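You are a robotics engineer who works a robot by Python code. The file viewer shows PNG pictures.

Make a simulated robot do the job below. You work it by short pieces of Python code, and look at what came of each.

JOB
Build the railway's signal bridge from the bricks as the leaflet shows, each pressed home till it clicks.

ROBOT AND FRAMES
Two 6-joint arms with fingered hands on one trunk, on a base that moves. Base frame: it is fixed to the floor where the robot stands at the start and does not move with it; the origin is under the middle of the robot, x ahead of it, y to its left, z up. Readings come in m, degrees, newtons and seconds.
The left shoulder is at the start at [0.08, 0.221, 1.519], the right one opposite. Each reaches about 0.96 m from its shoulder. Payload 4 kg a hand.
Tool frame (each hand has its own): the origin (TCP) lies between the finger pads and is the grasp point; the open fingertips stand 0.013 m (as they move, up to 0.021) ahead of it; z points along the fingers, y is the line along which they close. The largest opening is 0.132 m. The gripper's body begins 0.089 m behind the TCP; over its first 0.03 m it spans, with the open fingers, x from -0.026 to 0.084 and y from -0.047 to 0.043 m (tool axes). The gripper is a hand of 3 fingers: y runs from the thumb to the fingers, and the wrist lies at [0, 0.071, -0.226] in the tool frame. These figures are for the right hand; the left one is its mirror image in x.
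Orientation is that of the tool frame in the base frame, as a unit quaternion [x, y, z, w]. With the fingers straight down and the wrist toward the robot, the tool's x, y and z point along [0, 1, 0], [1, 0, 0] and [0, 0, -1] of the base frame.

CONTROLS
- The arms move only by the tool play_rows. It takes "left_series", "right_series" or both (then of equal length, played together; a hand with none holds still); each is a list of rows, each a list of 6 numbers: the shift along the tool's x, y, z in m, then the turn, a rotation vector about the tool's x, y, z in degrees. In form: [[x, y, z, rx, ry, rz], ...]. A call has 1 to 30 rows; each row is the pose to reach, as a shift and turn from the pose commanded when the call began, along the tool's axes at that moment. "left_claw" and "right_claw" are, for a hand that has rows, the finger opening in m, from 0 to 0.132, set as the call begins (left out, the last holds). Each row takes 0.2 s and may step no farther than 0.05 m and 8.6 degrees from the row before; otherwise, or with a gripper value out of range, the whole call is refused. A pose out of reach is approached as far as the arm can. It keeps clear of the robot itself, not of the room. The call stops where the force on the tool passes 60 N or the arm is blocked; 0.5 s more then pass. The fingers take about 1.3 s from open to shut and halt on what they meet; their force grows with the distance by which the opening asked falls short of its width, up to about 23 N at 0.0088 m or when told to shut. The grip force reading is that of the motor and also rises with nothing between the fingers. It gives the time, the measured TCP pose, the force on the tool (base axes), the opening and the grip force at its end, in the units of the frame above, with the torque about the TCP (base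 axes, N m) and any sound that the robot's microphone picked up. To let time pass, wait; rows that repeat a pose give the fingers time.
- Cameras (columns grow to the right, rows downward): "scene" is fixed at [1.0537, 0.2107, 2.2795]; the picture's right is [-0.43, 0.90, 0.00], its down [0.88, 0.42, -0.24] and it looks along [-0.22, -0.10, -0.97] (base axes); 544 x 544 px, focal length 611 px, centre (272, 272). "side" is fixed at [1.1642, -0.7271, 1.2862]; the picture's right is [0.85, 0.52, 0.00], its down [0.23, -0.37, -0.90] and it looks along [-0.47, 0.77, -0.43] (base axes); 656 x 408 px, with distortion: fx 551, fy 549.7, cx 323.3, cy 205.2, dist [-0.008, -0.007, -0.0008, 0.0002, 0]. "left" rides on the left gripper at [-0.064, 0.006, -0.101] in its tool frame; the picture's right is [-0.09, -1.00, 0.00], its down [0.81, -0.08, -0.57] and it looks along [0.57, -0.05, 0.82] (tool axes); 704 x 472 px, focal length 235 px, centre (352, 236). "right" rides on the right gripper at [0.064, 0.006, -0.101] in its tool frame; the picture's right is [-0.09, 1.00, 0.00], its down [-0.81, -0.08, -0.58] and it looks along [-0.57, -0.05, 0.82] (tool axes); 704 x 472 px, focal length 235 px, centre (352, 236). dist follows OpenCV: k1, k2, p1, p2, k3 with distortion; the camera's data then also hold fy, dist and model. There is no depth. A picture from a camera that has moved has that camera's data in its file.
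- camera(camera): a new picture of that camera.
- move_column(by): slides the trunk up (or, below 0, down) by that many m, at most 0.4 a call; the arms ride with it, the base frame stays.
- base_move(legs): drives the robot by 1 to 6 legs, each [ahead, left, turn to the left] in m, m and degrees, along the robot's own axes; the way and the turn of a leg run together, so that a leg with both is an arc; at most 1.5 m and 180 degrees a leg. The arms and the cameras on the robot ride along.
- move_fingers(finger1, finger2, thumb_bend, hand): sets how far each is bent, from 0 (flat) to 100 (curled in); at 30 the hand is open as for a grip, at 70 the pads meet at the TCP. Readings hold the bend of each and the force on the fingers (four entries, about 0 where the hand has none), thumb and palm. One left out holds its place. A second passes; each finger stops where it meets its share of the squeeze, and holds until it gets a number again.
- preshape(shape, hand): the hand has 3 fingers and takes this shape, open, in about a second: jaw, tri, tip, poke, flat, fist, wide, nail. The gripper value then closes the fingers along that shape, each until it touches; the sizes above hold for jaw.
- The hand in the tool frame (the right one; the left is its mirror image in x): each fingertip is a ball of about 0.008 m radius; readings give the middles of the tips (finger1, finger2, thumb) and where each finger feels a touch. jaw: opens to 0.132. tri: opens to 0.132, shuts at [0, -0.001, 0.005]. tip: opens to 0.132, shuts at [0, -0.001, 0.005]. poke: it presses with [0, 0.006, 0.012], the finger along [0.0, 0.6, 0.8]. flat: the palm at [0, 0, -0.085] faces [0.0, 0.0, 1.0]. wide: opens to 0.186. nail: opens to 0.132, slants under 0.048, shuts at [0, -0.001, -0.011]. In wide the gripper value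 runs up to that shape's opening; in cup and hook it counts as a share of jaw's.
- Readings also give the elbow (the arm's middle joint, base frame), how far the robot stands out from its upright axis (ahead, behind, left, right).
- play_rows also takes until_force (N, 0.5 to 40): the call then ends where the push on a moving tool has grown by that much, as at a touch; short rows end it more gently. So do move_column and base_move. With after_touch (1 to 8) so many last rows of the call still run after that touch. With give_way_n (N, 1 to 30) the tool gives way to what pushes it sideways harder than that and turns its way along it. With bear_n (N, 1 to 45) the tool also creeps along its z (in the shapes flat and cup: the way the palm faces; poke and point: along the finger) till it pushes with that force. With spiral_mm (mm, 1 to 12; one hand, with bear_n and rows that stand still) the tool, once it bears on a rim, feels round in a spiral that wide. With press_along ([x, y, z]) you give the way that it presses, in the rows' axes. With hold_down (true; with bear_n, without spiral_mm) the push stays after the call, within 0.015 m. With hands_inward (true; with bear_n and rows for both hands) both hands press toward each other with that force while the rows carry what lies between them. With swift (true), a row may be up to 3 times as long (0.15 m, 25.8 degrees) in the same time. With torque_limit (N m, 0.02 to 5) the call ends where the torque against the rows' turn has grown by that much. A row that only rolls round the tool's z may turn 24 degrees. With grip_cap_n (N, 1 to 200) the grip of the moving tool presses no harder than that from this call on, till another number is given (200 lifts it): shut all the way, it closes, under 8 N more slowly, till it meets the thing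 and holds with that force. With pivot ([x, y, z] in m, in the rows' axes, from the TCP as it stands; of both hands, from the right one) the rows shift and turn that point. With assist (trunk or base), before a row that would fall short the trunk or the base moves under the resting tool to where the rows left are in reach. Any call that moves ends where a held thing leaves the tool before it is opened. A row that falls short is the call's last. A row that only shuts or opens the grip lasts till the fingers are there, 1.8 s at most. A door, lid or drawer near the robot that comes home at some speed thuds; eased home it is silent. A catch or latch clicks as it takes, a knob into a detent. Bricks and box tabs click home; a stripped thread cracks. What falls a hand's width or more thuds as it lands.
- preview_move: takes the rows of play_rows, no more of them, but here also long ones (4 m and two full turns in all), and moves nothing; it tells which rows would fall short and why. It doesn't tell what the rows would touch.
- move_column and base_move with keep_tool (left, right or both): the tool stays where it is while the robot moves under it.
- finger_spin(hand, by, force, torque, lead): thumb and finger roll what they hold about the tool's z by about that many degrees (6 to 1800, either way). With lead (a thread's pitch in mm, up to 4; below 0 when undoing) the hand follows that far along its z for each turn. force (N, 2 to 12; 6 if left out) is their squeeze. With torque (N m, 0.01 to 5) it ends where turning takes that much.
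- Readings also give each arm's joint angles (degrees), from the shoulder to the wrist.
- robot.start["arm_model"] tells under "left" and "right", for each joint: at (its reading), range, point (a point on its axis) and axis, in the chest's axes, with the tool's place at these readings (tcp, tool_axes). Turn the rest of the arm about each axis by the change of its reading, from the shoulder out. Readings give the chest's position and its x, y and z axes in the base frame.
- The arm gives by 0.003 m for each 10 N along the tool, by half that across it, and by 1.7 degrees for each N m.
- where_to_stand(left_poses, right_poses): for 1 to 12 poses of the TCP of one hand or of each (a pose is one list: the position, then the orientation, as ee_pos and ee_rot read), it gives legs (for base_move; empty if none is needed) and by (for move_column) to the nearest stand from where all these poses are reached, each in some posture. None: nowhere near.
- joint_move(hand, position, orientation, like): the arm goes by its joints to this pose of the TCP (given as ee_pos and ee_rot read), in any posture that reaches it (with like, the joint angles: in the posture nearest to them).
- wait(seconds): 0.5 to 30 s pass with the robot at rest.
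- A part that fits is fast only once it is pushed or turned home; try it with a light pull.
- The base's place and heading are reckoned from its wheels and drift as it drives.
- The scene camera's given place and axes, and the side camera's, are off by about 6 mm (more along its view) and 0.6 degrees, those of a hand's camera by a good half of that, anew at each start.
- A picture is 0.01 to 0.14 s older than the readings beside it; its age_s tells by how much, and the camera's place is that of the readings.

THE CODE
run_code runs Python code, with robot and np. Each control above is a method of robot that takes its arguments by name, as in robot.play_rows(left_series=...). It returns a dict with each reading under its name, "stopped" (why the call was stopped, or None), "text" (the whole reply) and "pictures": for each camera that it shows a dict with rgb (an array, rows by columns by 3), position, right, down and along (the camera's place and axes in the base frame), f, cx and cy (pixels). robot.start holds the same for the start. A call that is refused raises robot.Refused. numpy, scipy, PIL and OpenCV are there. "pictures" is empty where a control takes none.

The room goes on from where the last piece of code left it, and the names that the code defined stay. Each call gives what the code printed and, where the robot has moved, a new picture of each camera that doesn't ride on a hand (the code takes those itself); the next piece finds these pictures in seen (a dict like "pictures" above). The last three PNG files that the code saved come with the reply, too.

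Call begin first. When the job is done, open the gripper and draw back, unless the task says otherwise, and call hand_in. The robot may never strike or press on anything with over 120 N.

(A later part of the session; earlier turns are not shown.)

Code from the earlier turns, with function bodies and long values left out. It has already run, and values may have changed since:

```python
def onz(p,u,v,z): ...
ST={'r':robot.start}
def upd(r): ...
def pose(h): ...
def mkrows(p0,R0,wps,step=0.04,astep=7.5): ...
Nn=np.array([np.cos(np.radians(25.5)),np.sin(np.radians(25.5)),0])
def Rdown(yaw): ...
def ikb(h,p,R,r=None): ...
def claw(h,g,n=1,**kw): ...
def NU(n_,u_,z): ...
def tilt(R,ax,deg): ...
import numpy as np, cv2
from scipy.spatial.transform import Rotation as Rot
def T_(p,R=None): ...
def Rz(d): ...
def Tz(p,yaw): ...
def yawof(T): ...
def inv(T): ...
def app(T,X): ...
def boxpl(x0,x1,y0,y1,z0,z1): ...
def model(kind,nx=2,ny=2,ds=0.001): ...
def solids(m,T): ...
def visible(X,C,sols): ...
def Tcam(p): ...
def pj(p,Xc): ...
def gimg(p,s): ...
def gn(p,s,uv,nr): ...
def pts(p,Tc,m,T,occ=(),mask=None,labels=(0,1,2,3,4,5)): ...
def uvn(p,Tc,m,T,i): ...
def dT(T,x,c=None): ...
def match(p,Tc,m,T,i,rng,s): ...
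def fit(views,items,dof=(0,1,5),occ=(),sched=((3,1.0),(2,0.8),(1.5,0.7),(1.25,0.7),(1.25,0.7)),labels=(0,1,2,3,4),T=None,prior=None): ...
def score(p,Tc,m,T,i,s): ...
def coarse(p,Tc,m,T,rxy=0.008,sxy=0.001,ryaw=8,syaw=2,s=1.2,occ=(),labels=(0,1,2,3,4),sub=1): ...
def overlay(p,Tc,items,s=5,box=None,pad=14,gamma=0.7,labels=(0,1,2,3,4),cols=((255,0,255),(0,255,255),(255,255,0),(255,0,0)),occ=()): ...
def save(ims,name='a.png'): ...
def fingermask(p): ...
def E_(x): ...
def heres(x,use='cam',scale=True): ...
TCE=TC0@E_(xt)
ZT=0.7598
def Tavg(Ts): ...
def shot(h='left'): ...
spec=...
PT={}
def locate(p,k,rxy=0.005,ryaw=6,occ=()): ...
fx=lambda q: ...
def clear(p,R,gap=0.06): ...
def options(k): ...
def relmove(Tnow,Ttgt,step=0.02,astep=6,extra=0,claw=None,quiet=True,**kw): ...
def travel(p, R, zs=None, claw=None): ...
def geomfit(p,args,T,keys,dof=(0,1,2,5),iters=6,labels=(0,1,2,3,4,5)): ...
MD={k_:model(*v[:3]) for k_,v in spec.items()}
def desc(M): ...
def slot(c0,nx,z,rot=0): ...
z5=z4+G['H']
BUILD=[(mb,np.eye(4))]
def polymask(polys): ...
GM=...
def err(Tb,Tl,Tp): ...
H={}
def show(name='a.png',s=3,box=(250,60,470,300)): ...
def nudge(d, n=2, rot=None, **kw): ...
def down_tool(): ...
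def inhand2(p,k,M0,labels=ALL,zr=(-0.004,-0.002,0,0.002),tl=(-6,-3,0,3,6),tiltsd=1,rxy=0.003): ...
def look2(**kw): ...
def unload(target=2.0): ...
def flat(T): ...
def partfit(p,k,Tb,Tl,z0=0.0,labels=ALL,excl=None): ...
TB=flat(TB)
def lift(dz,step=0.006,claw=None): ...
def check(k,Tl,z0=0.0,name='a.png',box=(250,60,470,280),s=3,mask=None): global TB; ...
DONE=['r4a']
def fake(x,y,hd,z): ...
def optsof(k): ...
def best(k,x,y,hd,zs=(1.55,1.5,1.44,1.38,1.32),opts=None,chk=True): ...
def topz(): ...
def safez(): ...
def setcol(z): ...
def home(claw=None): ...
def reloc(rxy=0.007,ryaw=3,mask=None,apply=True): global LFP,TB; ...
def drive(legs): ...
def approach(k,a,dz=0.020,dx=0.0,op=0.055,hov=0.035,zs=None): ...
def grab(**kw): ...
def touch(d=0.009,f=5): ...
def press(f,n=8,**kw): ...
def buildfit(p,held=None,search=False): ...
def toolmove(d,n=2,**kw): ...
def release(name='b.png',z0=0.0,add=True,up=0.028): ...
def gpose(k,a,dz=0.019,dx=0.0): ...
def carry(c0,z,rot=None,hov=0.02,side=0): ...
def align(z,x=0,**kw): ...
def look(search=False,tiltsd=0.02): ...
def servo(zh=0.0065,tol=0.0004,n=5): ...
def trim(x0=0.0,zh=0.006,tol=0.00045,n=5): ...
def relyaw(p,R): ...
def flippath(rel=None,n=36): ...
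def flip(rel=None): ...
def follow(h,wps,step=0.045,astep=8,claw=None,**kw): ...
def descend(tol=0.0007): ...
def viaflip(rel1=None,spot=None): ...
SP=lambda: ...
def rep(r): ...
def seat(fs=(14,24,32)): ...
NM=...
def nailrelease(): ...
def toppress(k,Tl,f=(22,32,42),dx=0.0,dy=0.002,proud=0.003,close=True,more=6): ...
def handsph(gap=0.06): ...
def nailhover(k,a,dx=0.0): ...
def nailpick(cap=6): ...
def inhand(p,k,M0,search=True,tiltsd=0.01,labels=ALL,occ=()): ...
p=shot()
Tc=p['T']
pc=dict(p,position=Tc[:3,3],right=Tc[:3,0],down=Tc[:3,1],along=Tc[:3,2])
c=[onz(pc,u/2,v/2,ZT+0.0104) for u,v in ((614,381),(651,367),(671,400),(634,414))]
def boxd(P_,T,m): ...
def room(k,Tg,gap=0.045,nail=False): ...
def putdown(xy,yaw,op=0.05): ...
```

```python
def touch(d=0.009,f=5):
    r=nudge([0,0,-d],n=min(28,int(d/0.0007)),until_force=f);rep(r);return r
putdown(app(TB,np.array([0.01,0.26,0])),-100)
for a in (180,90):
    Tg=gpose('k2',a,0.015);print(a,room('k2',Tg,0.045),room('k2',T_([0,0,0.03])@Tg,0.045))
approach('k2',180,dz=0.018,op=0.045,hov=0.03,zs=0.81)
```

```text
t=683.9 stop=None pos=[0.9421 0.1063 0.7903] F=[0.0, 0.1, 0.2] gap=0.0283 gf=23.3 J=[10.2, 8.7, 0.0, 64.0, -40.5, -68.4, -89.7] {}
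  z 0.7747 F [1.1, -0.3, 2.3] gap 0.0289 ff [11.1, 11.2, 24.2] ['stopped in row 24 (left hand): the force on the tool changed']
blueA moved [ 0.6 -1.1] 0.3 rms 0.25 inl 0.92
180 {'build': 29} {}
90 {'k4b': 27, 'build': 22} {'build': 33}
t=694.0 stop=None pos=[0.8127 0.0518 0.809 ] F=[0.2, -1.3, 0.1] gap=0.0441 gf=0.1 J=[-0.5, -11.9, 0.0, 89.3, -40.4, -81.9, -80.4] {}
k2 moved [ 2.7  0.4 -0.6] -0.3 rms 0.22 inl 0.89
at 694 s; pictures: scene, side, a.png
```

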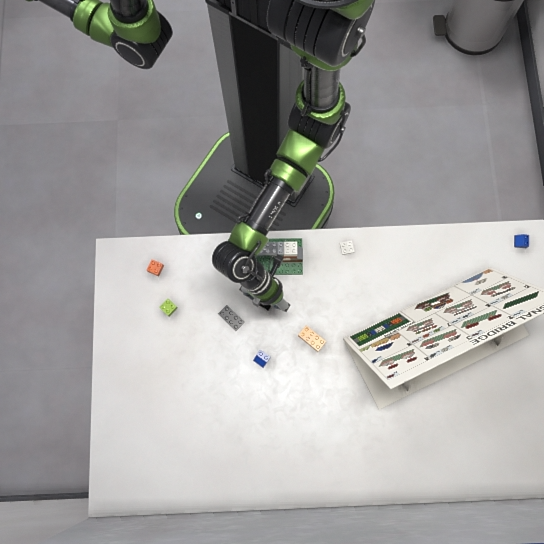

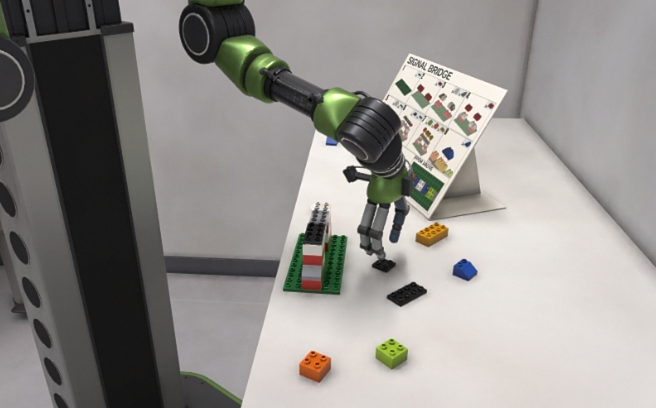

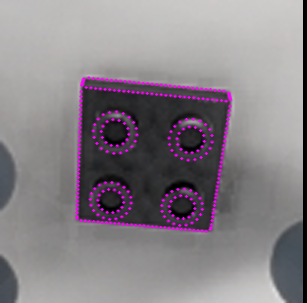

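```python
descend(0.0009);H['Tb']=TB;r=touch(0.008,3)
k='k2';p=shot();H['M']=inhand2(p,k,H['M'],zr=(-0.004,-0.002),tl=(0,),tiltsd=0.003)
r=upd(robot.play_rows(left_series=[[0]*6]*6,left_claw=0.0,grip_cap_n=12,bear_n=3));rep(r);print(r.get('left_touch'),r['left_fingertips'])
p=shot();H['M']=inhand2(p,k,H['M'],zr=(-0.002,0,0.002),tl=(-4,0,4));im=[overlay(p,TCE,[(MD[k],H['M'])],s=3,pad=35)]
r=lift(0.008,0.003);rep(r);print(r.get('left_touch'),r['left_fingertips'])
p=shot();H['M']=inhand2(p,k,H['M'],zr=(0,0.002,0.004,0.007),tl=(-4,0,4));H['p']=p;print('above table',(p['Tt']@H['M'])[2,3]-ZT);im.append(overlay(p,TCE,[(MD[k],H['M'])],s=3,pad=35));save(im)
```

```text
inhand xyz [ 0.57  0.72 19.44] rot [ 0.09 -0.11  0.34] rms 0.24 inl 0.85
inhand xyz [ 0.7  -0.13 19.02] rot [ 0.1  -0.09  0.21] rms 0.24 inl 0.87
inhand xyz [ 0.64 -0.58 17.65] rot [ 0.1  -0.08  0.32] rms 0.24 inl 0.84
F [0.1, -0.4, 0.6]
  z 0.7757 F [-0.2, -0.1, 1.4] gap 0.0447 ff [0.0, 0.0, 1.2] ['stopped in row 6 (left hand): the force on the tool changed ']
inhand xyz [-0.16 -0.47 16.03] rot [ 0.11 -0.06  0.22] rms 0.24 inl 0.88
  z 0.7763 F [0.7, -0.6, 4.1] gap 0.0238 ff [1.7, 2.5, 4.6] []
[[-0.0123, 0.015, 0.0102], [0.0112, 0.0146, 0.0101], [0.0003, -0.0166, 0.0085]] [[-0.0121, 0.0207, 0.005], [0.0117, 0.0194, 0.0061], [0.0011, -0.0211, 0.0044]]
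inhand xyz [-0.44 -0.21 17.36] rot [0.12 0.01 0.06] rms 0.28 inl 0.73
t=702.7 stop=stopped in row 3 (left hand): the held thing left the tool; the commanded pose is now the measured one pos=[0.8113 0.0523 0.7832] F=[-0.1, -0.3, 2.2] gap=0.0065 gf=0.1 J=[-0.5, -10.7, 0.0, 83.6, -40.9, -78.1, -77.2] {}
  z 0.7832 F [-0.1, -0.3, 2.2] gap 0.0065 ff [1.6, 1.5, 2.3] ['stopped in row 3 (left hand): the held thing left the tool; ']
[[-0.0098, 0.0092, 0.0126], [0.0087, 0.0107, 0.0129], [0.0015, -0.0139, 0.0145]] [[-0.0119, 0.0122, 0.0048], [0.0115, 0.0126, 0.0045], [-0.0006, -0.0138, 0.0047]]
inhand xyz [ 0.5  -2.22 24.9 ] rot [ 1.7   0.26 -0.15] rms 0.31 inl 0.52
above table -0.00012022987782511763
at 703 s; pictures: scene, side, a.png
```

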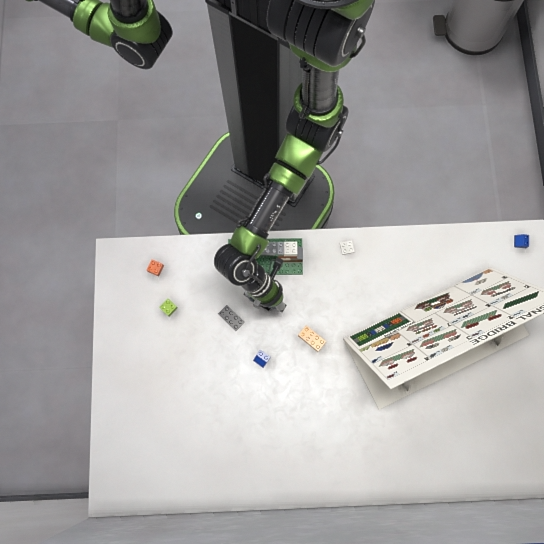

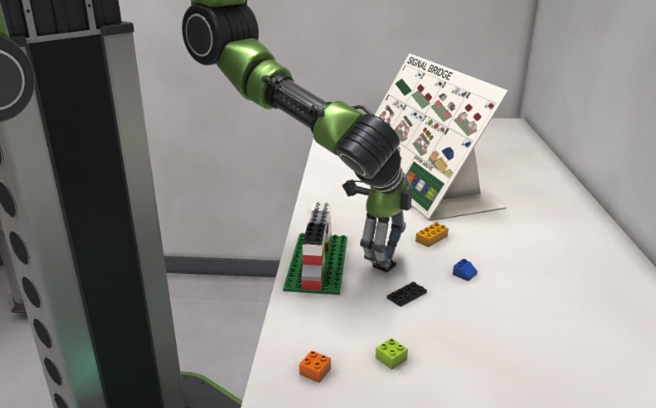

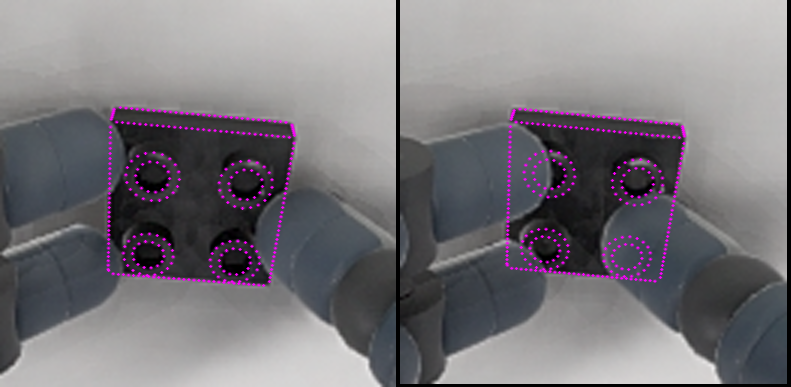

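```python
lift(0.012,0.004);claw('left',0.045,1,grip_cap_n=200);lift(0.012,0.006)
upd(robot.preshape(shape='nail',hand='left'));claw('left',0.043,2)
nailhover('k2',180);nailpick(cap=3.5)
def mon(tag=''):
    import io,contextlib
    p=shot();b=io.StringIO()
    with contextlib.redirect_stdout(b): H['M']=inhand(p,H['k'],H['M'],True,0.03)
    r=ST['r'];print(tag,b.getvalue().strip(),'gap',r['left_finger_gap'],'gf',r['left_gripper_force'],[r['left_finger forces'][i] for i in (0,1,4)],'h %.4f'%((p['Tt']@H['M'])[2,3]-ZT));H['p']=p
def wig(d,rot,n=1):
    p0,R0=pose('left')
    for i in range(n):
        w=[(p0+np.array(d),Rz(rot)@R0),(p0,R0)]
        r=upd(robot.play_rows(left_series=mkrows(p0,R0,w,0.02,6)));
        if r['stopped']:print(r['stopped']);return False
        mon('wig')
    return True
wig(Nn*0.04,-20,3)
```

```text
k2 moved [-0.1 -1.4 -1.1] 0.3 rms 0.23 inl 0.84
inhand xyz [-0.12  0.66  5.94] rot [ 0.08 -0.09  0.03] rms 0.26 inl 0.82
inhand xyz [-0.99  0.1   4.01] rot [ 0.08 -0.09  0.09] rms 0.25 inl 0.84
inhand xyz [-0.62 -0.07  3.51] rot [ 0.08 -0.07  0.15] rms 0.26 inl 0.84
F [0.1, 0.2, -0.1]
  z 0.7580 F [-0.1, -0.5, 1.4] gap 0.0433 ff [0.1, 0.1, 1.3] ['stopped in row 9 (left hand): the force on the tool changed ']
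inhand xyz [-0.19  0.22 -0.02] rot [ 0.08 -0.07 -0.05] rms 0.24 inl 0.84
  z 0.7578 F [0.2, -1.1, 3.3] gap 0.0268 ff [1.6, 1.8, 3.1] []
t=718.8 stop=stopped in row 4 (left hand): the held thing left the tool; the commanded pose is now the measured one pos=[0.812  0.0504 0.7666] F=[-0.9, -1.0, 2.2] gap=0.0134 gf=0.5 J=[-0.7, -9.4, 0.0, 79.2, -41.3, -75.9, -74.9] {}
  z 0.7666 F [-0.9, -1.0, 2.2] gap 0.0134 ff [1.8, 1.1, 2.7] ['stopped in row 4 (left hand): the held thing left the tool; ']
[[-0.0083, 0.011, -0.0029], [0.0079, 0.0121, -0.0029], [-0.0004, -0.0127, -0.0026]]
inhand xyz [ 0.03 -0.39  6.94] rot [-0.06  0.06  0.26] rms 0.29 inl 0.65
above table 0.00042680112199144915
wig inhand xyz [ 0.18 -1.58  6.84] rot [ 0.03 -0.1   0.98] rms 0.29 inl 0.75 gap 0.0144 gf 3.2 [2.9, 1.5, 5.5] h -0.0003
wig inhand xyz [ 0.11 -1.54  6.79] rot [ 0.07 -0.3   0.99] rms 0.29 inl 0.73 gap 0.0145 gf 3.5 [2.9, 1.4, 5.3] h -0.0005
wig inhand xyz [ 0.13 -1.54  6.83] rot [ 0.11 -0.29  0.98] rms 0.29 inl 0.73 gap 0.0145 gf 3.1 [2.7, 1.4, 5.0] h -0.0000
at 725 s; pictures: scene, side, a.png
```

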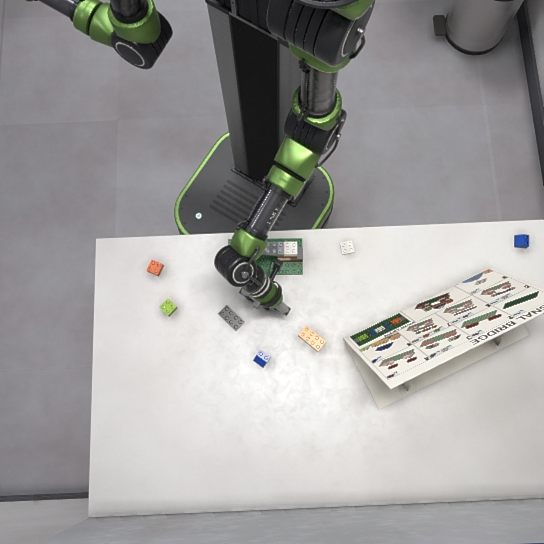

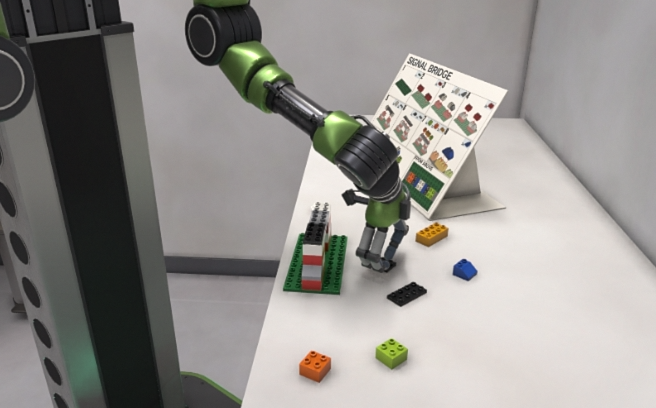

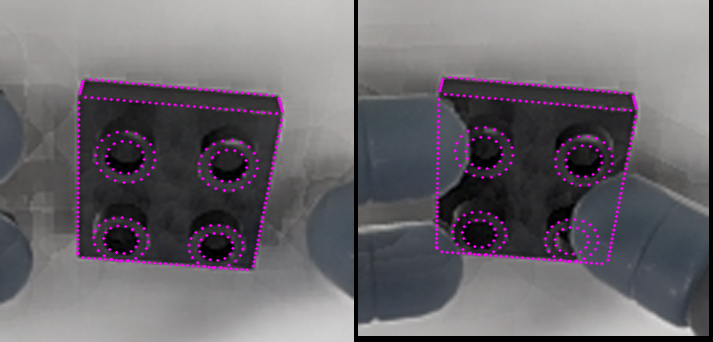

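```python
PT['k2']=flat(H['p']['Tt']@H['M'])
def nailpick(cap=10):
    k=H['k'];descend(0.0009);H['Tb']=TB;r=touch(0.009,3)
    p=shot();H['M']=inhand2(p,k,H['M'],zr=(-0.006,-0.004,-0.002),tl=(0,),tiltsd=0.003);H['p']=p
    r=upd(robot.play_rows(left_series=[[0]*6]*8,left_claw=0.0,grip_cap_n=cap,bear_n=3));rep(r);mon('shut')
    for i in range(4):
        r=nudge([0,0,0.002],n=6)
        if r['stopped']:print(r['stopped']);return False
        mon('up')
    print(r.get('left_touch'),r['left_fingertips'])
    H['im'].append(overlay(H['p'],TCE,[(MD[k],H['M'])],s=3,pad=25));save(H['im']);H['mask']=NM;return True
lift(0.012,0.004);claw('left',0.043,2,grip_cap_n=200)
nailhover('k2',180);ok=nailpick(10)
```

```text
k2 moved [-0.4 -0.8 -0.5] 0.6 rms 0.26 inl 0.82
inhand xyz [-0.07 -0.06  6.51] rot [ 0.09  0.28 -0.11] rms 0.24 inl 0.87
inhand xyz [ 0.08 -0.34  4.8 ] rot [0.09 0.27 0.06] rms 0.25 inl 0.86
F [0.7, -0.7, 0.5]
  z 0.7590 F [0.0, 0.4, 0.6] gap 0.0431 ff [0.0, 0.0, 1.0] ['stopped in row 9 (left hand): the force on the tool changed ']
inhand xyz [-1.11  0.63  0.05] rot [ 0.09  0.27 -0.09] rms 0.25 inl 0.82
  z 0.7597 F [0.0, -0.9, 3.2] gap 0.0255 ff [2.3, 2.1, 3.6] []
shut inhand xyz [-0.31 -0.12  0.8 ] rot [0.35 0.15 0.38] rms 0.25 inl 0.82 gap 0.0255 gf 5.4 [2.3, 2.1, 3.6] h -0.0003
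up inhand xyz [-0.07 -0.66  2.15] rot [-0.28  0.15  0.43] rms 0.25 inl 0.83 gap 0.0233 gf 10.0 [3.7, 2.5, 7.1] h 0.0003
up inhand xyz [-0.08 -0.92  2.49] rot [-0.2   0.62  0.33] rms 0.27 inl 0.79 gap 0.0231 gf 9.9 [3.4, 3.2, 7.5] h 0.0004
up inhand xyz [-0.09 -1.24  2.88] rot [-0.94  1.26 -0.16] rms 0.26 inl 0.82 gap 0.0219 gf 9.9 [4.3, 3.0, 8.0] h 0.0032
up inhand xyz [-0.13 -1.19  2.86] rot [-1.3   1.25 -0.07] rms 0.26 inl 0.82 gap 0.0219 gf 10.4 [4.3, 2.8, 7.9] h 0.0043
[[-0.0119, 0.0136, -0.0041], [0.0125, 0.0138, -0.0047], [-0.0016, -0.0179, -0.003]] [[-0.0118, 0.0184, -0.0109], [0.0117, 0.0192, -0.0114], [0.0, -0.0193, -0.0128]]
at 740 s; pictures: scene, side, a.png
```

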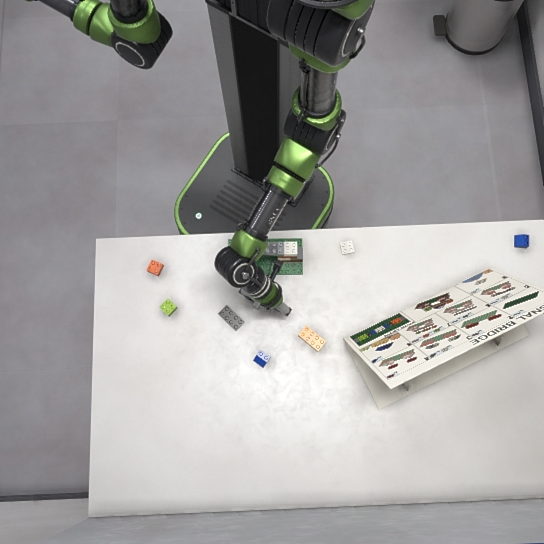

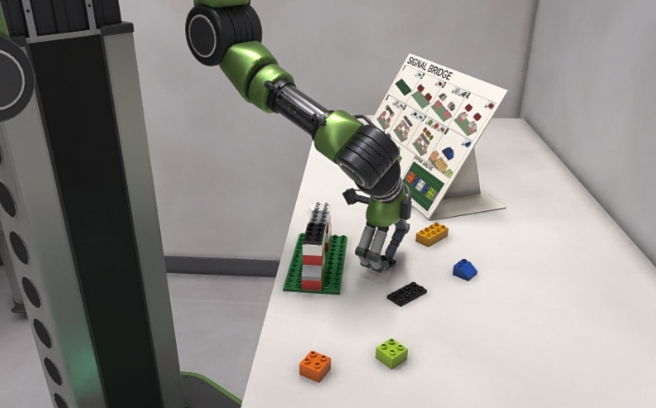

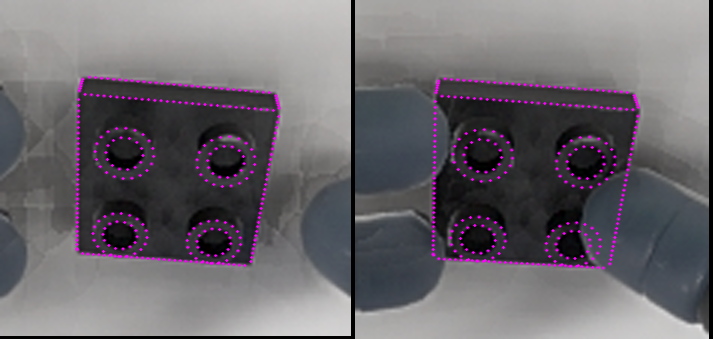

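```python
nudge([0,0,0.003],n=3);mon()
wig(Nn*0.04,-20,6)
```

```text
inhand xyz [-0.06 -0.76  3.05] rot [-0.64  1.08  0.36] rms 0.25 inl 0.85 gap 0.0219 gf 10.3 [4.8, 3.3, 8.9] h 0.0080
wig inhand xyz [-0.25 -0.78  2.75] rot [-0.77 -0.32  0.12] rms 0.26 inl 0.82 gap 0.0223 gf 9.6 [4.9, 3.5, 8.3] h 0.0085
wig inhand xyz [-0.27 -0.76  2.74] rot [-0.95 -0.72  0.19] rms 0.26 inl 0.84 gap 0.0223 gf 9.8 [5.0, 3.3, 8.3] h 0.0075
wig inhand xyz [-0.19 -0.76  2.87] rot [-0.88 -0.86  0.25] rms 0.27 inl 0.83 gap 0.0223 gf 9.9 [5.2, 3.3, 8.1] h 0.0070
wig inhand xyz [-0.28 -0.74  2.74] rot [-0.92 -1.01  0.15] rms 0.27 inl 0.84 gap 0.0223 gf 10.5 [5.0, 3.4, 8.2] h 0.0077
wig inhand xyz [-0.12 -0.75  3.02] rot [-0.7  -0.33  0.28] rms 0.26 inl 0.82 gap 0.0222 gf 9.9 [4.5, 3.5, 8.1] h 0.0061
wig inhand xyz [-0.11 -0.75  3.04] rot [-0.73 -0.06  0.18] rms 0.27 inl 0.83 gap 0.0222 gf 10.4 [4.4, 3.5, 8.0] h 0.0079
at 754 s; pictures: scene, side
```

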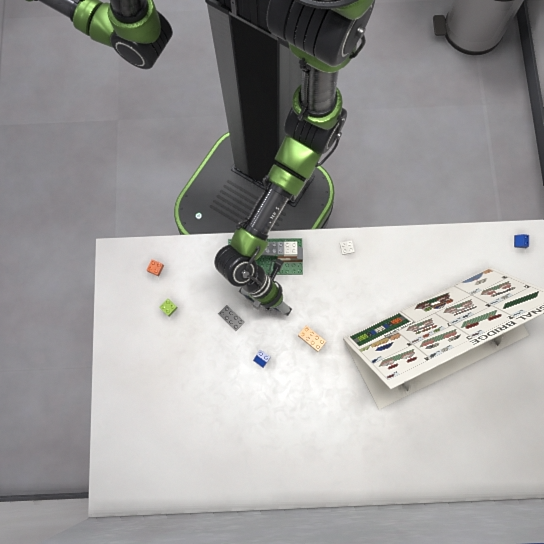

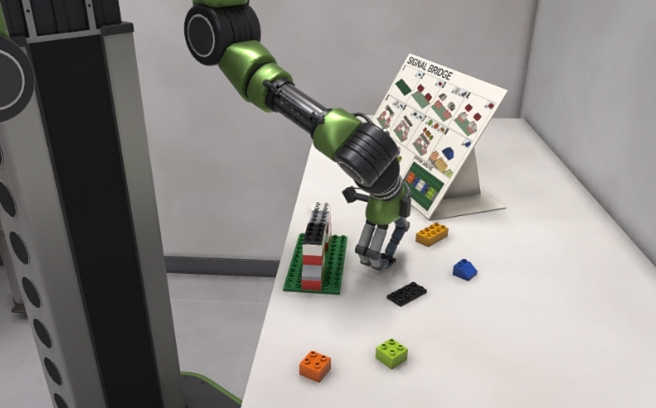

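```python
def slowto(Tt,step=0.015,astep=4):
    p0,R0=pose('left');rows=mkrows(p0,R0,[(Tt[:3,3],Tt[:3,:3])],step,astep);assert len(rows)<=30,len(rows)
    for x in rows:
        q,m=ikb('left',p0+R0@np.array(x[:3]),R0@Rot.from_rotvec(np.radians(x[3:])).as_matrix());assert m>3,m
    r=upd(robot.play_rows(left_series=rows))
    if r['stopped']: raise RuntimeError(r['stopped'])
    mon('slow')
def nailcarry(c0,z,side=0,hov=0.018):
    k=H['k'];H['Tl']=slot(c0,MD[k]['nx'],z,270-H['a']);H['side']=side
    zc=max(topz()+0.012,ZT+z+hov)+H['M'][2,3]
    p0,R0=pose('left');slowto(T_(np.r_[p0[:2],zc],R0))
    Tt=TB@T_([side*0.002,0,hov])@H['Tl']@inv(H['M']);Tt[2,3]=zc
    slowto(Tt);look(True)
print(ikb('left',*pose('left')))
nailcarry(5,z5,side=-1);servo(n=0);print(trim(-0.0003,tol=0.0005,n=6,zh=0.0055));show('b.png',s=3,box=(270,110,450,300))
```

```text
(array([ -0.5965,  -9.0646,   0.    ,  79.4291, -41.4501, -76.4217,
       -75.9941]), np.float64(38.57834822806737))
slow inhand xyz [ 0.05 -0.78  3.25] rot [-0.74 -0.06  0.26] rms 0.25 inl 0.90 gap 0.0222 gf 9.9 [4.4, 3.5, 8.0] h 0.1064
slow inhand xyz [ 0.07 -0.79  3.25] rot [-0.06 -0.15  0.17] rms 0.32 inl 0.76 gap 0.0222 gf 10.4 [4.4, 3.5, 7.9] h 0.1065
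E [-2.4  -0.09 23.04] [ 0.7 -0.3  0.4] | xyz [ 0.08 -0.82  3.26] rot [ 0.07 -0.13  0.11] 0.32 0.77 | build inl  0.78 n 2308 F [0.9, 0.2, -0.1]
E [-2.27  0.53  8.58] [-0.1 -0.8  0.1] | xyz [-0.02 -0.76  3.04] rot [-0.2   0.49 -0.11] 0.30 0.73 | build inl  0.79 n 2153 F [-0.2, 0.2, -0.3]
E [-1.5   0.49  6.5 ] [-0.2 -0.9 -0. ] | xyz [-0.01 -0.76  3.06] rot [-0.27  0.68  0.  ] 0.30 0.76 | build inl  0.80 n 2121 F [0.3, 0.3, -0.3]
E [-0.57 -0.47  5.73] [-0.3 -0.3 -0.1] | xyz [ 0.03 -0.77  3.14] rot [-0.42  0.64  0.01] 0.31 0.77 | build inl  0.80 n 2146 F [-0.5, 0.2, -0.2]
True
at 762 s; pictures: scene, side, b.png
```

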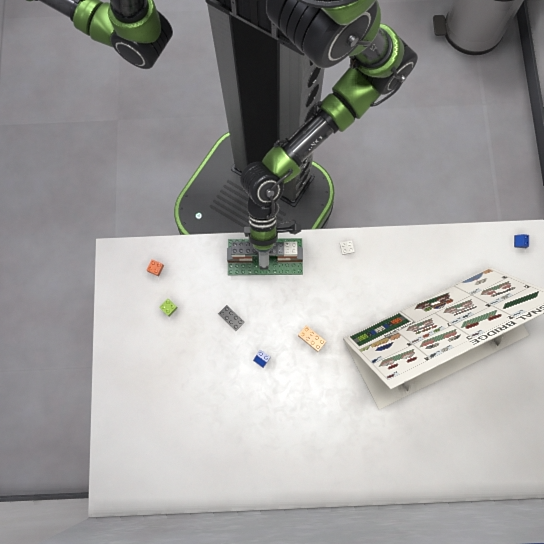

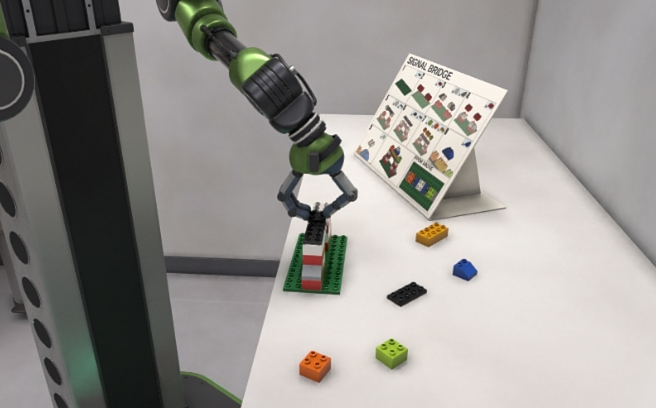

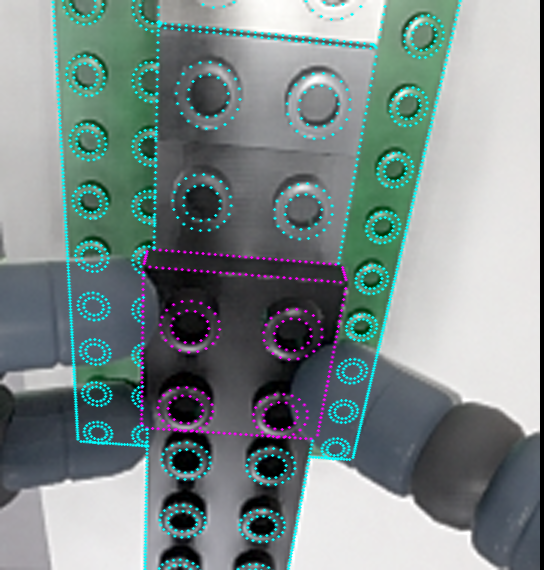

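```python
r=nudge([0.0002,0.0003,-0.006],n=10,until_force=4);rep(r);look()
```

```text
z 0.8475 F [0.0, 0.8, 0.3] gap 0.0222 ff [4.8, 3.7, 8.5] ['stopped in row 10 (left hand): the force on the tool changed']
E [0.46 0.12 2.5 ] [-0.4 -0.7  0.1] | xyz [-0.03 -0.75  2.99] rot [-0.43  0.97 -0.02] 0.31 0.80 | build inl  0.80 n 2091 F [0.0, 0.8, 0.3]
at 765 s; pictures: scene, side
```

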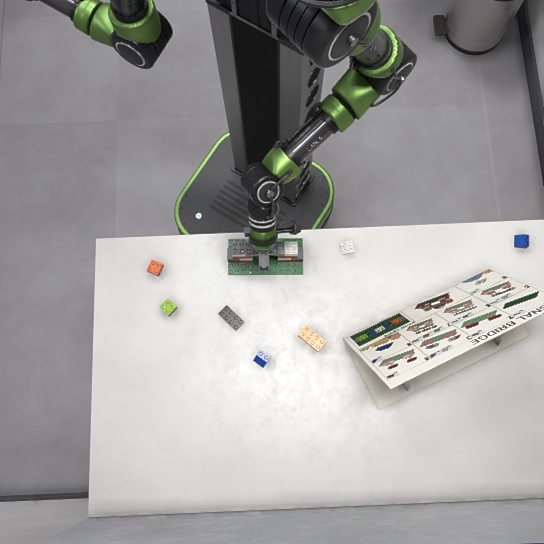

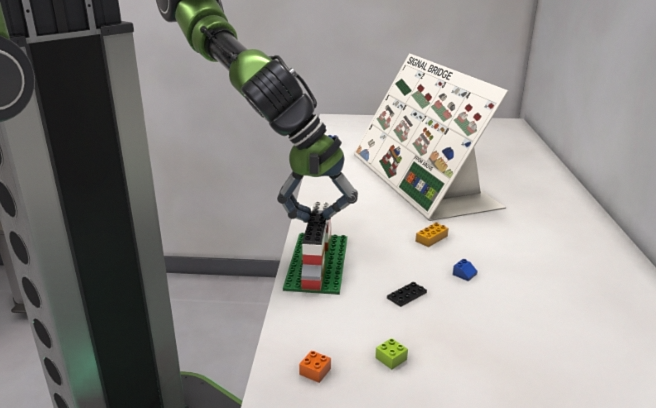

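```python
def nailrelease():
    for g in (0.018,0.023,0.028,0.034,0.044):
        r=claw('left',g,1);rep(r)
    lift(0.045,0.006)
    upd(robot.preshape(shape='jaw',hand='left'));claw('left',0.055,2,grip_cap_n=200);H['mask']=GM
nailrelease();check('k2',H['Tl'],0.0025,name=None);print(TB[:3,3],yawof(TB))
```

```text
z 0.8475 F [-0.6, 0.5, 0.6] gap 0.0222 ff [4.8, 3.7, 8.5] []
  z 0.8475 F [-0.6, 0.0, 1.5] gap 0.0223 ff [0.1, 0.1, 0.2] []
  z 0.8473 F [-0.1, -0.8, 0.5] gap 0.0271 ff [0.0, 0.0, 0.1] []
  z 0.8473 F [0.0, 0.1, -1.5] gap 0.0335 ff [0.0, 0.1, 0.1] []
  z 0.8473 F [-0.6, -0.4, 0.0] gap 0.0428 ff [0.1, 0.1, 0.1] []
 build [0.28 0.24 0.3 ] yaw -63.88 tilt [-0.09 -0.07] rms 0.32 inl 0.74 n 3176
k2 ERR xyz [ 0.15 -0.39  2.27] rot [-0.23 -0.25  0.07] rms 0.27 inl 0.83
[ 0.706  -0.0016  0.7598] -63.88140356122196
at 773 s; pictures: scene, side
```

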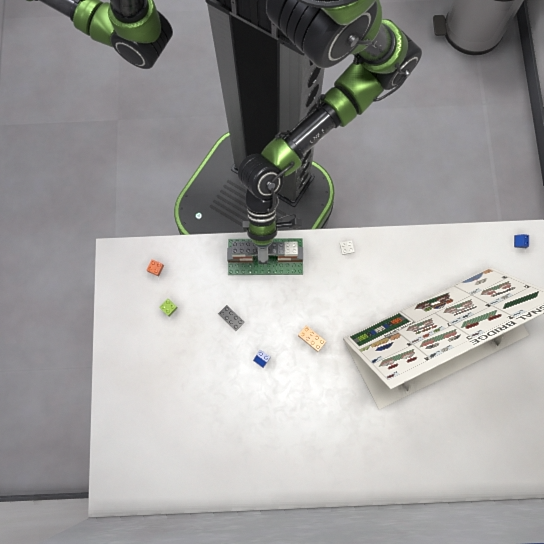

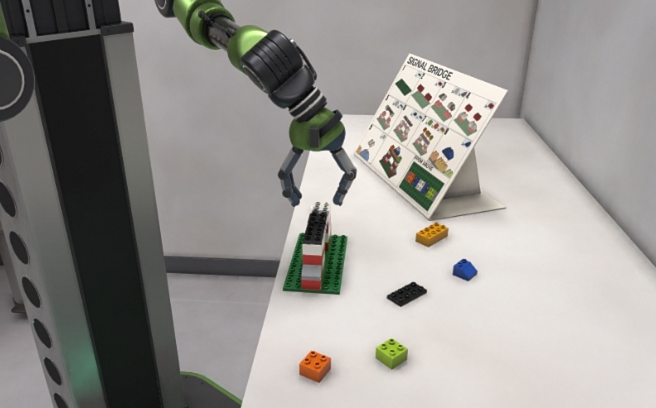

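```python
print(toppress('k2',H['Tl'],f=(16,24,32),dx=-0.001));lift(0.028,0.004);claw('left',0.055,2);check('k2',H['Tl'],name='a.png');print(TB[:3,3],yawof(TB))
```

```text
z 0.8670 F [0.5, -1.0, 0.5] gap 0.0000 ff [0.0, 0.0, 0.1] ['stopped in row 10 (left hand): the force on the tool changed']
  z 0.8649 F [-0.8, 0.2, 16.4] gap 0.0000 ff [0.0, 0.1, 0.0] ['heard: click']
  z 0.8646 F [-2.5, 0.6, 24.5] gap 0.0000 ff [0.1, 0.1, 0.0] []
True
 build [-1.58  0.95 -0.25] yaw -63.85 tilt [-0.08 -0.08] rms 0.31 inl 0.78 n 3047
k2 ERR xyz [ 0.09 -0.26 -1.17] rot [ 0.58 -0.03 -0.13] rms 0.30 inl 0.76
[ 0.7044 -0.0006  0.7598] -63.8537614773045
at 786 s; pictures: scene, side, a.png
```

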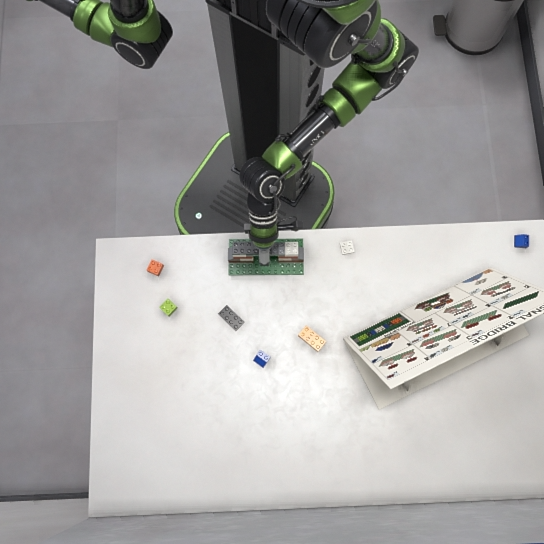

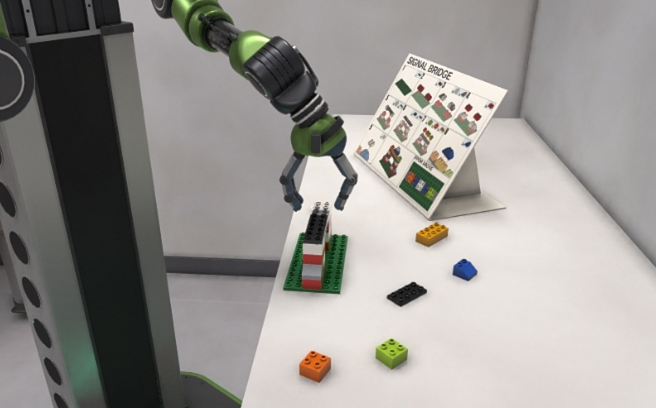

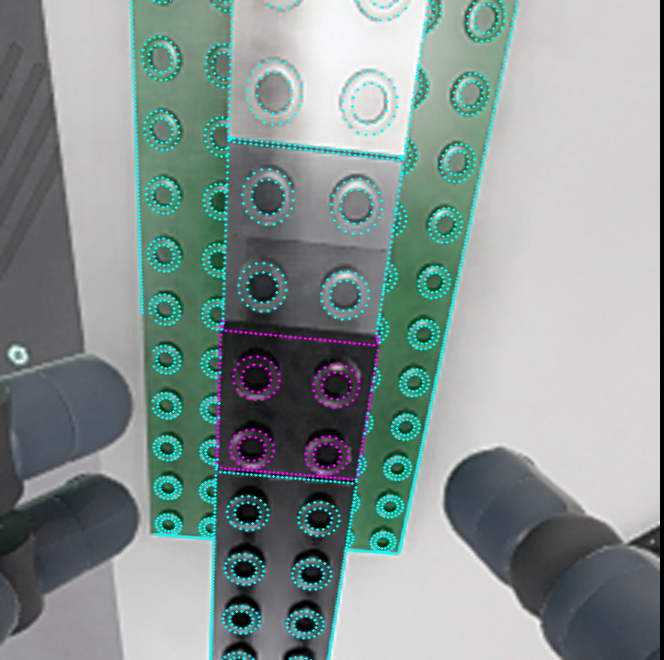

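```python
BUILD.append((MD['k2'],H['Tl']));DONE.append('k2')
Tg=gpose('k4b',270,0.0)
for z in (1.53,1.55,1.57):
    f=fake(*ST['r']['robot x, y, heading'],z);print(z,[np.round(ikb('left',Tg[:3,3]+[0,0,h],Tg[:3,:3],f)[1]) for h in (0,0.01,0.025)],ikb('left',Tg[:3,3],Tg[:3,:3],f)[0])
print(ST['r']['trunk travel left (down, up)'],room('k4b',Tg,0.043,True))
```

```text
1.53 [np.float64(15.0), np.float64(13.0), np.float64(9.0)] [  0.1897  18.5189   0.      41.6315  -7.9728 -99.6239 -10.8176]
1.55 [np.float64(23.0), np.float64(19.0), np.float64(14.0)] [  0.1897  23.4289   0.      29.2163  -7.8657 -92.1901  -9.7785]
1.57 [np.int64(-99), np.float64(11.0), np.float64(21.0)] None
[-0.774, 0.066] {}
at 786 s; pictures: none, as the robot has not moved
```

```python
lift(0.015,0.015);setcol(1.542)
upd(robot.preshape(shape='nail',hand='left'));claw('left',0.043,2)
travel(Tg[:3,3]+[0,0,0.03],Rdown(-105),zs=safez())
travel(Tg[:3,3]+[0,0,0.022],Tg[:3,:3])
nailhover('k4b',270);ok=nailpick(10);print(ok)
```

```text
column 1.5399 None
t=793.4 stop=None pos=[ 0.8844 -0.0107  0.789 ] F=[0.2, -0.3, 0.1] gap=0.0426 gf=0.1 J=[-9.0, 1.0, 0.0, 69.7, -41.6, -75.4, -77.4] {}
t=796.4 stop=None pos=[ 0.8837 -0.0072  0.7831] F=[-0.6, -0.5, 0.0] gap=0.0426 gf=0.2 J=[0.2, 14.5, 0.0, 51.1, -8.1, -104.5, -11.3] {}
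k4b moved [ 2.4 -0.4 -0.8] 0.3 rms 0.25 inl 0.85
inhand xyz [0.24 0.49 5.76] rot [-0.14  0.13 -0.01] rms 0.25 inl 0.83
inhand xyz [-0.13  0.3   4.18] rot [-0.14  0.14  0.01] rms 0.25 inl 0.81
F [-0.3, 0.4, 0.2]
  z 0.7586 F [0.2, -0.2, 0.4] gap 0.0429 ff [0.0, 0.0, 0.0] ['stopped in row 9 (left hand): the force on the tool changed ']
inhand xyz [-0.45 -0.11  0.16] rot [-0.14  0.17 -0.01] rms 0.25 inl 0.83
  z 0.7591 F [-0.9, 0.4, 3.4] gap 0.0246 ff [2.2, 1.9, 3.9] []
shut inhand xyz [-0.38 -0.39  0.95] rot [-0.09  0.21  0.01] rms 0.25 inl 0.85 gap 0.0246 gf 4.9 [2.2, 1.9, 3.9] h -0.0002
up inhand xyz [-0.32 -1.09  2.3 ] rot [-1.34  0.16  0.02] rms 0.25 inl 0.84 gap 0.0227 gf 9.6 [3.5, 3.6, 8.7] h 0.0003
up inhand xyz [-0.33 -1.08  2.33] rot [-1.46  0.18  0.06] rms 0.25 inl 0.84 gap 0.0227 gf 10.3 [3.7, 4.1, 8.5] h 0.0017
up inhand xyz [-0.35 -1.06  2.29] rot [-1.5   0.16  0.06] rms 0.25 inl 0.84 gap 0.0227 gf 9.6 [3.7, 4.1, 8.6] h 0.0037
up inhand xyz [-0.32 -1.08  2.36] rot [-1.45  0.23  0.05] rms 0.25 inl 0.85 gap 0.0227 gf 10.4 [3.7, 4.1, 8.5] h 0.0061
[[-0.0117, 0.0133, -0.0038], [0.0113, 0.0142, -0.0039], [0.0005, -0.0171, -0.0028]] [[-0.0112, 0.0187, -0.0105], [0.0122, 0.0187, -0.0105], [0.0011, -0.0188, -0.0128]]
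True
at 810 s; pictures: scene, side, a.png
```

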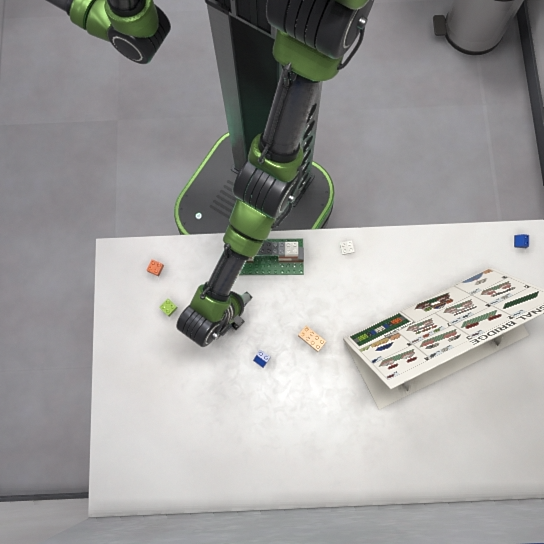

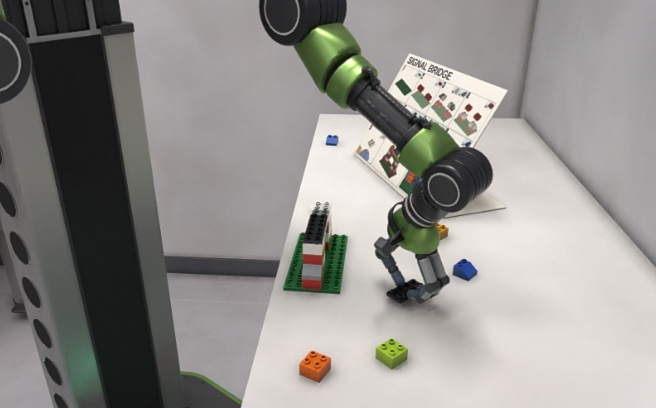

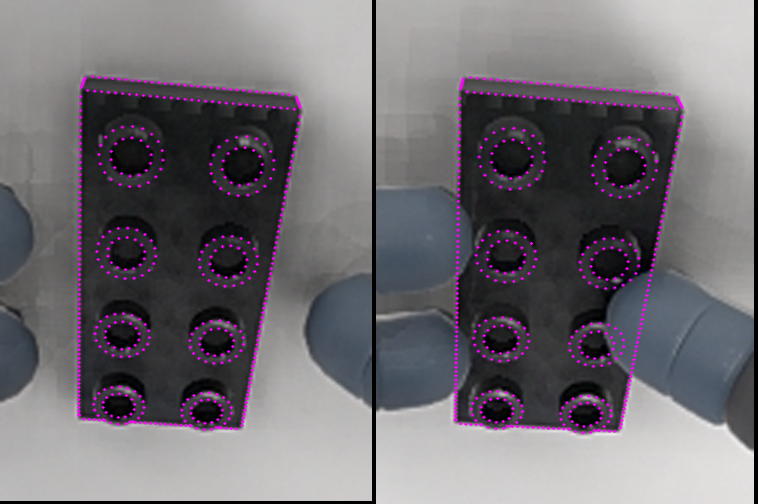

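```python
p0,R0=pose('left')
slowto(T_(p0+[0,0,0.004],Rdown(-75)))
q=app(TB,np.array([0.0,0.135,0]));slowto(T_(np.r_[q[:2],p0[2]+0.006],Rdown(-135)))
nailcarry(1,z5,side=-1);servo(n=0);print(trim(-0.0003,tol=0.0005,n=6,zh=0.0055));show('b.png',s=3,box=(270,110,450,300))
```

```text
slow inhand xyz [-0.43 -0.99  2.13] rot [-1.81 -0.01  0.11] rms 0.27 inl 0.77 gap 0.0227 gf 9.6 [3.7, 4.0, 8.4] h 0.0107
slow inhand xyz [-0.42 -1.01  2.17] rot [-1.49  0.14  0.1 ] rms 0.26 inl 0.82 gap 0.0227 gf 9.8 [3.6, 4.5, 8.7] h 0.0114
slow inhand xyz [-0.35 -1.03  2.28] rot [-1.65  0.28  0.07] rms 0.27 inl 0.84 gap 0.0227 gf 10.2 [3.6, 4.8, 8.4] h 0.1056
slow inhand xyz [-0.52 -1.09  2.06] rot [-1.44  0.22 -0.11] rms 0.31 inl 0.79 gap 0.0227 gf 9.7 [3.7, 4.8, 8.4] h 0.1058
E [-0.08 -1.07 22.03] [ 0.  -0.2  0.6] | xyz [-0.49 -1.09  2.11] rot [-1.48  0.25 -0.12] 0.31 0.78 | build inl  0.74 n 2217 F [-0.1, 0.4, -0.4]
E [-1.5   0.62  8.26] [-0.  -0.4  0.1] | xyz [-0.24 -1.08  2.45] rot [-1.46  0.56 -0.11] 0.32 0.78 | build inl  0.75 n 2383 F [-0.3, -0.3, 0.7]
E [-1.1   0.52  7.5 ] [ 0.1 -0.4  0.1] | xyz [-0.34 -1.09  2.3 ] rot [-1.42  0.5  -0.12] 0.32 0.77 | build inl  0.74 n 2392 F [0.0, -0.1, -0.1]
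E [-0.74  0.44  6.62] [ 0.1 -0.3  0. ] | xyz [-0.39 -1.09  2.26] rot [-1.43  0.43 -0.04] 0.31 0.79 | build inl  0.74 n 2395 F [-0.2, -0.1, -0.2]
True
at 824 s; pictures: scene, side, b.png
```

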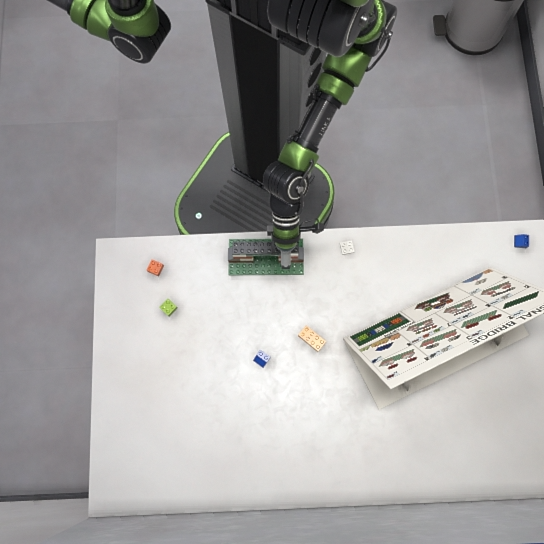

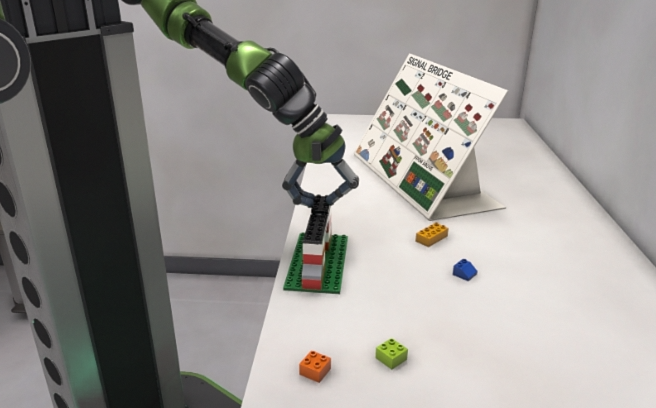

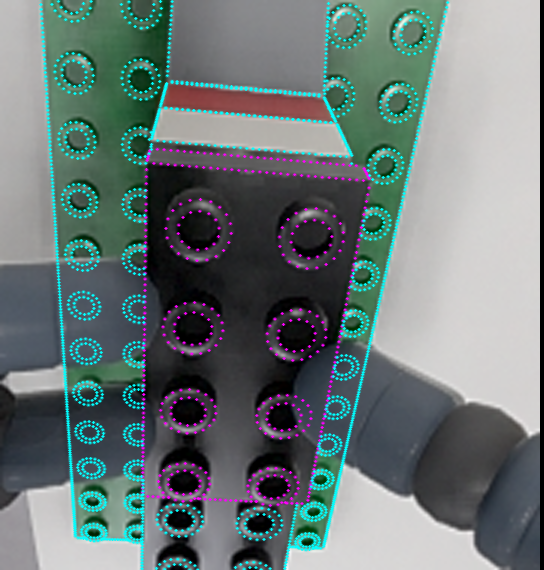

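```python
r=nudge([0.0004,-0.0004,-0.007],n=11,until_force=5);rep(r);look()
```

```text
z 0.8485 F [-0.1, 0.3, -0.1] gap 0.0230 ff [3.7, 4.5, 8.6] ['stopped in row 11 (left hand): the force on the tool changed']
E [0.35 0.04 2.68] [ 0.  -0.3  0.1] | xyz [-0.31 -1.32  2.26] rot [-1.51  0.47  0.03] 0.30 0.77 | build inl  0.75 n 2433 F [-0.1, 0.3, -0.1]
at 827 s; pictures: scene, side
```

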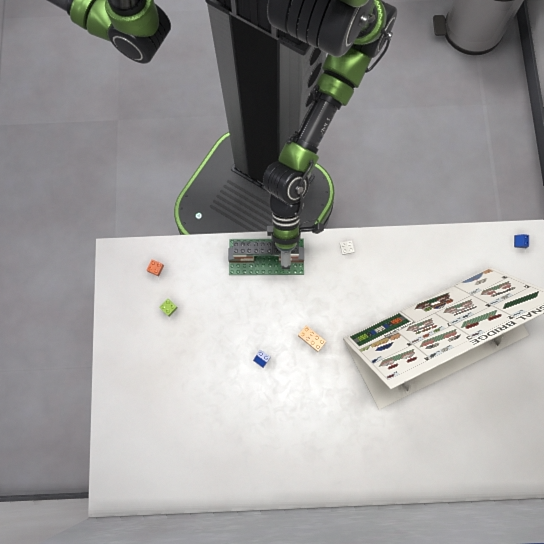

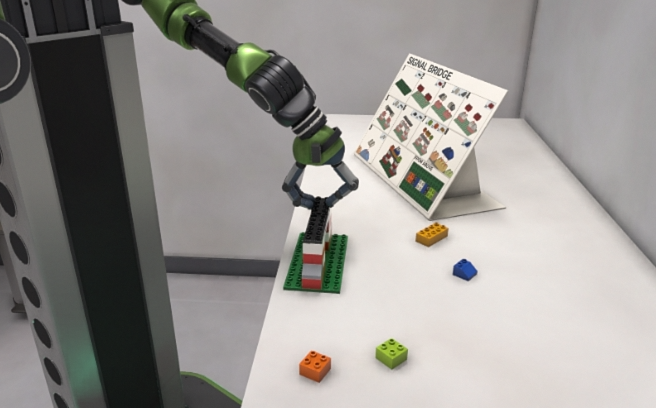

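```python
nailrelease();check('k4b',H['Tl'],0.0025,name=None);print(TB[:3,3],yawof(TB))
E=inv(H['Tb']@H['Tl'])@H['p']['Tt']@H['M'];assert np.abs(E[:2,3]).max()<0.001
print(toppress('k4b',H['Tl']));lift(0.028,0.004);claw('left',0.055,2);check('k4b',H['Tl'],name='a.png');print(TB[:3,3],yawof(TB))
```

```text
z 0.8486 F [0.0, 0.9, 0.7] gap 0.0230 ff [3.9, 4.4, 8.6] []
  z 0.8485 F [0.5, 0.7, 1.5] gap 0.0242 ff [0.0, 0.4, 1.3] []
  z 0.8472 F [0.1, 0.2, 0.7] gap 0.0290 ff [0.0, 0.0, 0.0] []
  z 0.8473 F [-0.3, 0.4, -0.3] gap 0.0344 ff [0.0, 0.0, 0.1] []
  z 0.8472 F [0.1, 0.4, 0.3] gap 0.0435 ff [0.0, 0.1, 0.0] []
 build [-0.3   0.88  0.3 ] yaw -64.02 tilt [-0.   -0.05] rms 0.33 inl 0.75 n 3311
k4b ERR xyz [ 0.   -0.05  3.14] rot [-0.94  0.1   0.04] rms 0.29 inl 0.81
[0.7041 0.0003 0.7598] -64.02062924257031
  z 0.8677 F [0.0, -1.0, 1.5] gap 0.0000 ff [0.0, 0.0, 0.0] ['stopped in row 11 (left hand): the force on the tool changed']
  z 0.8660 F [-0.7, 0.3, 20.7] gap 0.0000 ff [0.0, 0.0, 0.0] []
  z 0.8635 F [-3.0, 3.4, 33.0] gap 0.0000 ff [0.1, 0.0, 0.0] ['heard: click']
  z 0.8636 F [-3.8, 4.4, 38.9] gap 0.0000 ff [0.0, 0.1, 35.7] []
True
 build [-0.01  0.74  0.72] yaw -64.08 tilt [ 0.09 -0.02] rms 0.34 inl 0.72 n 3152
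k4b ERR xyz [ 0.27 -0.03 -0.68] rot [-0.07 -0.15 -0.01] rms 0.28 inl 0.86
[0.7041 0.001  0.7598] -64.08354125051659
at 850 s; pictures: scene, side, a.png
```

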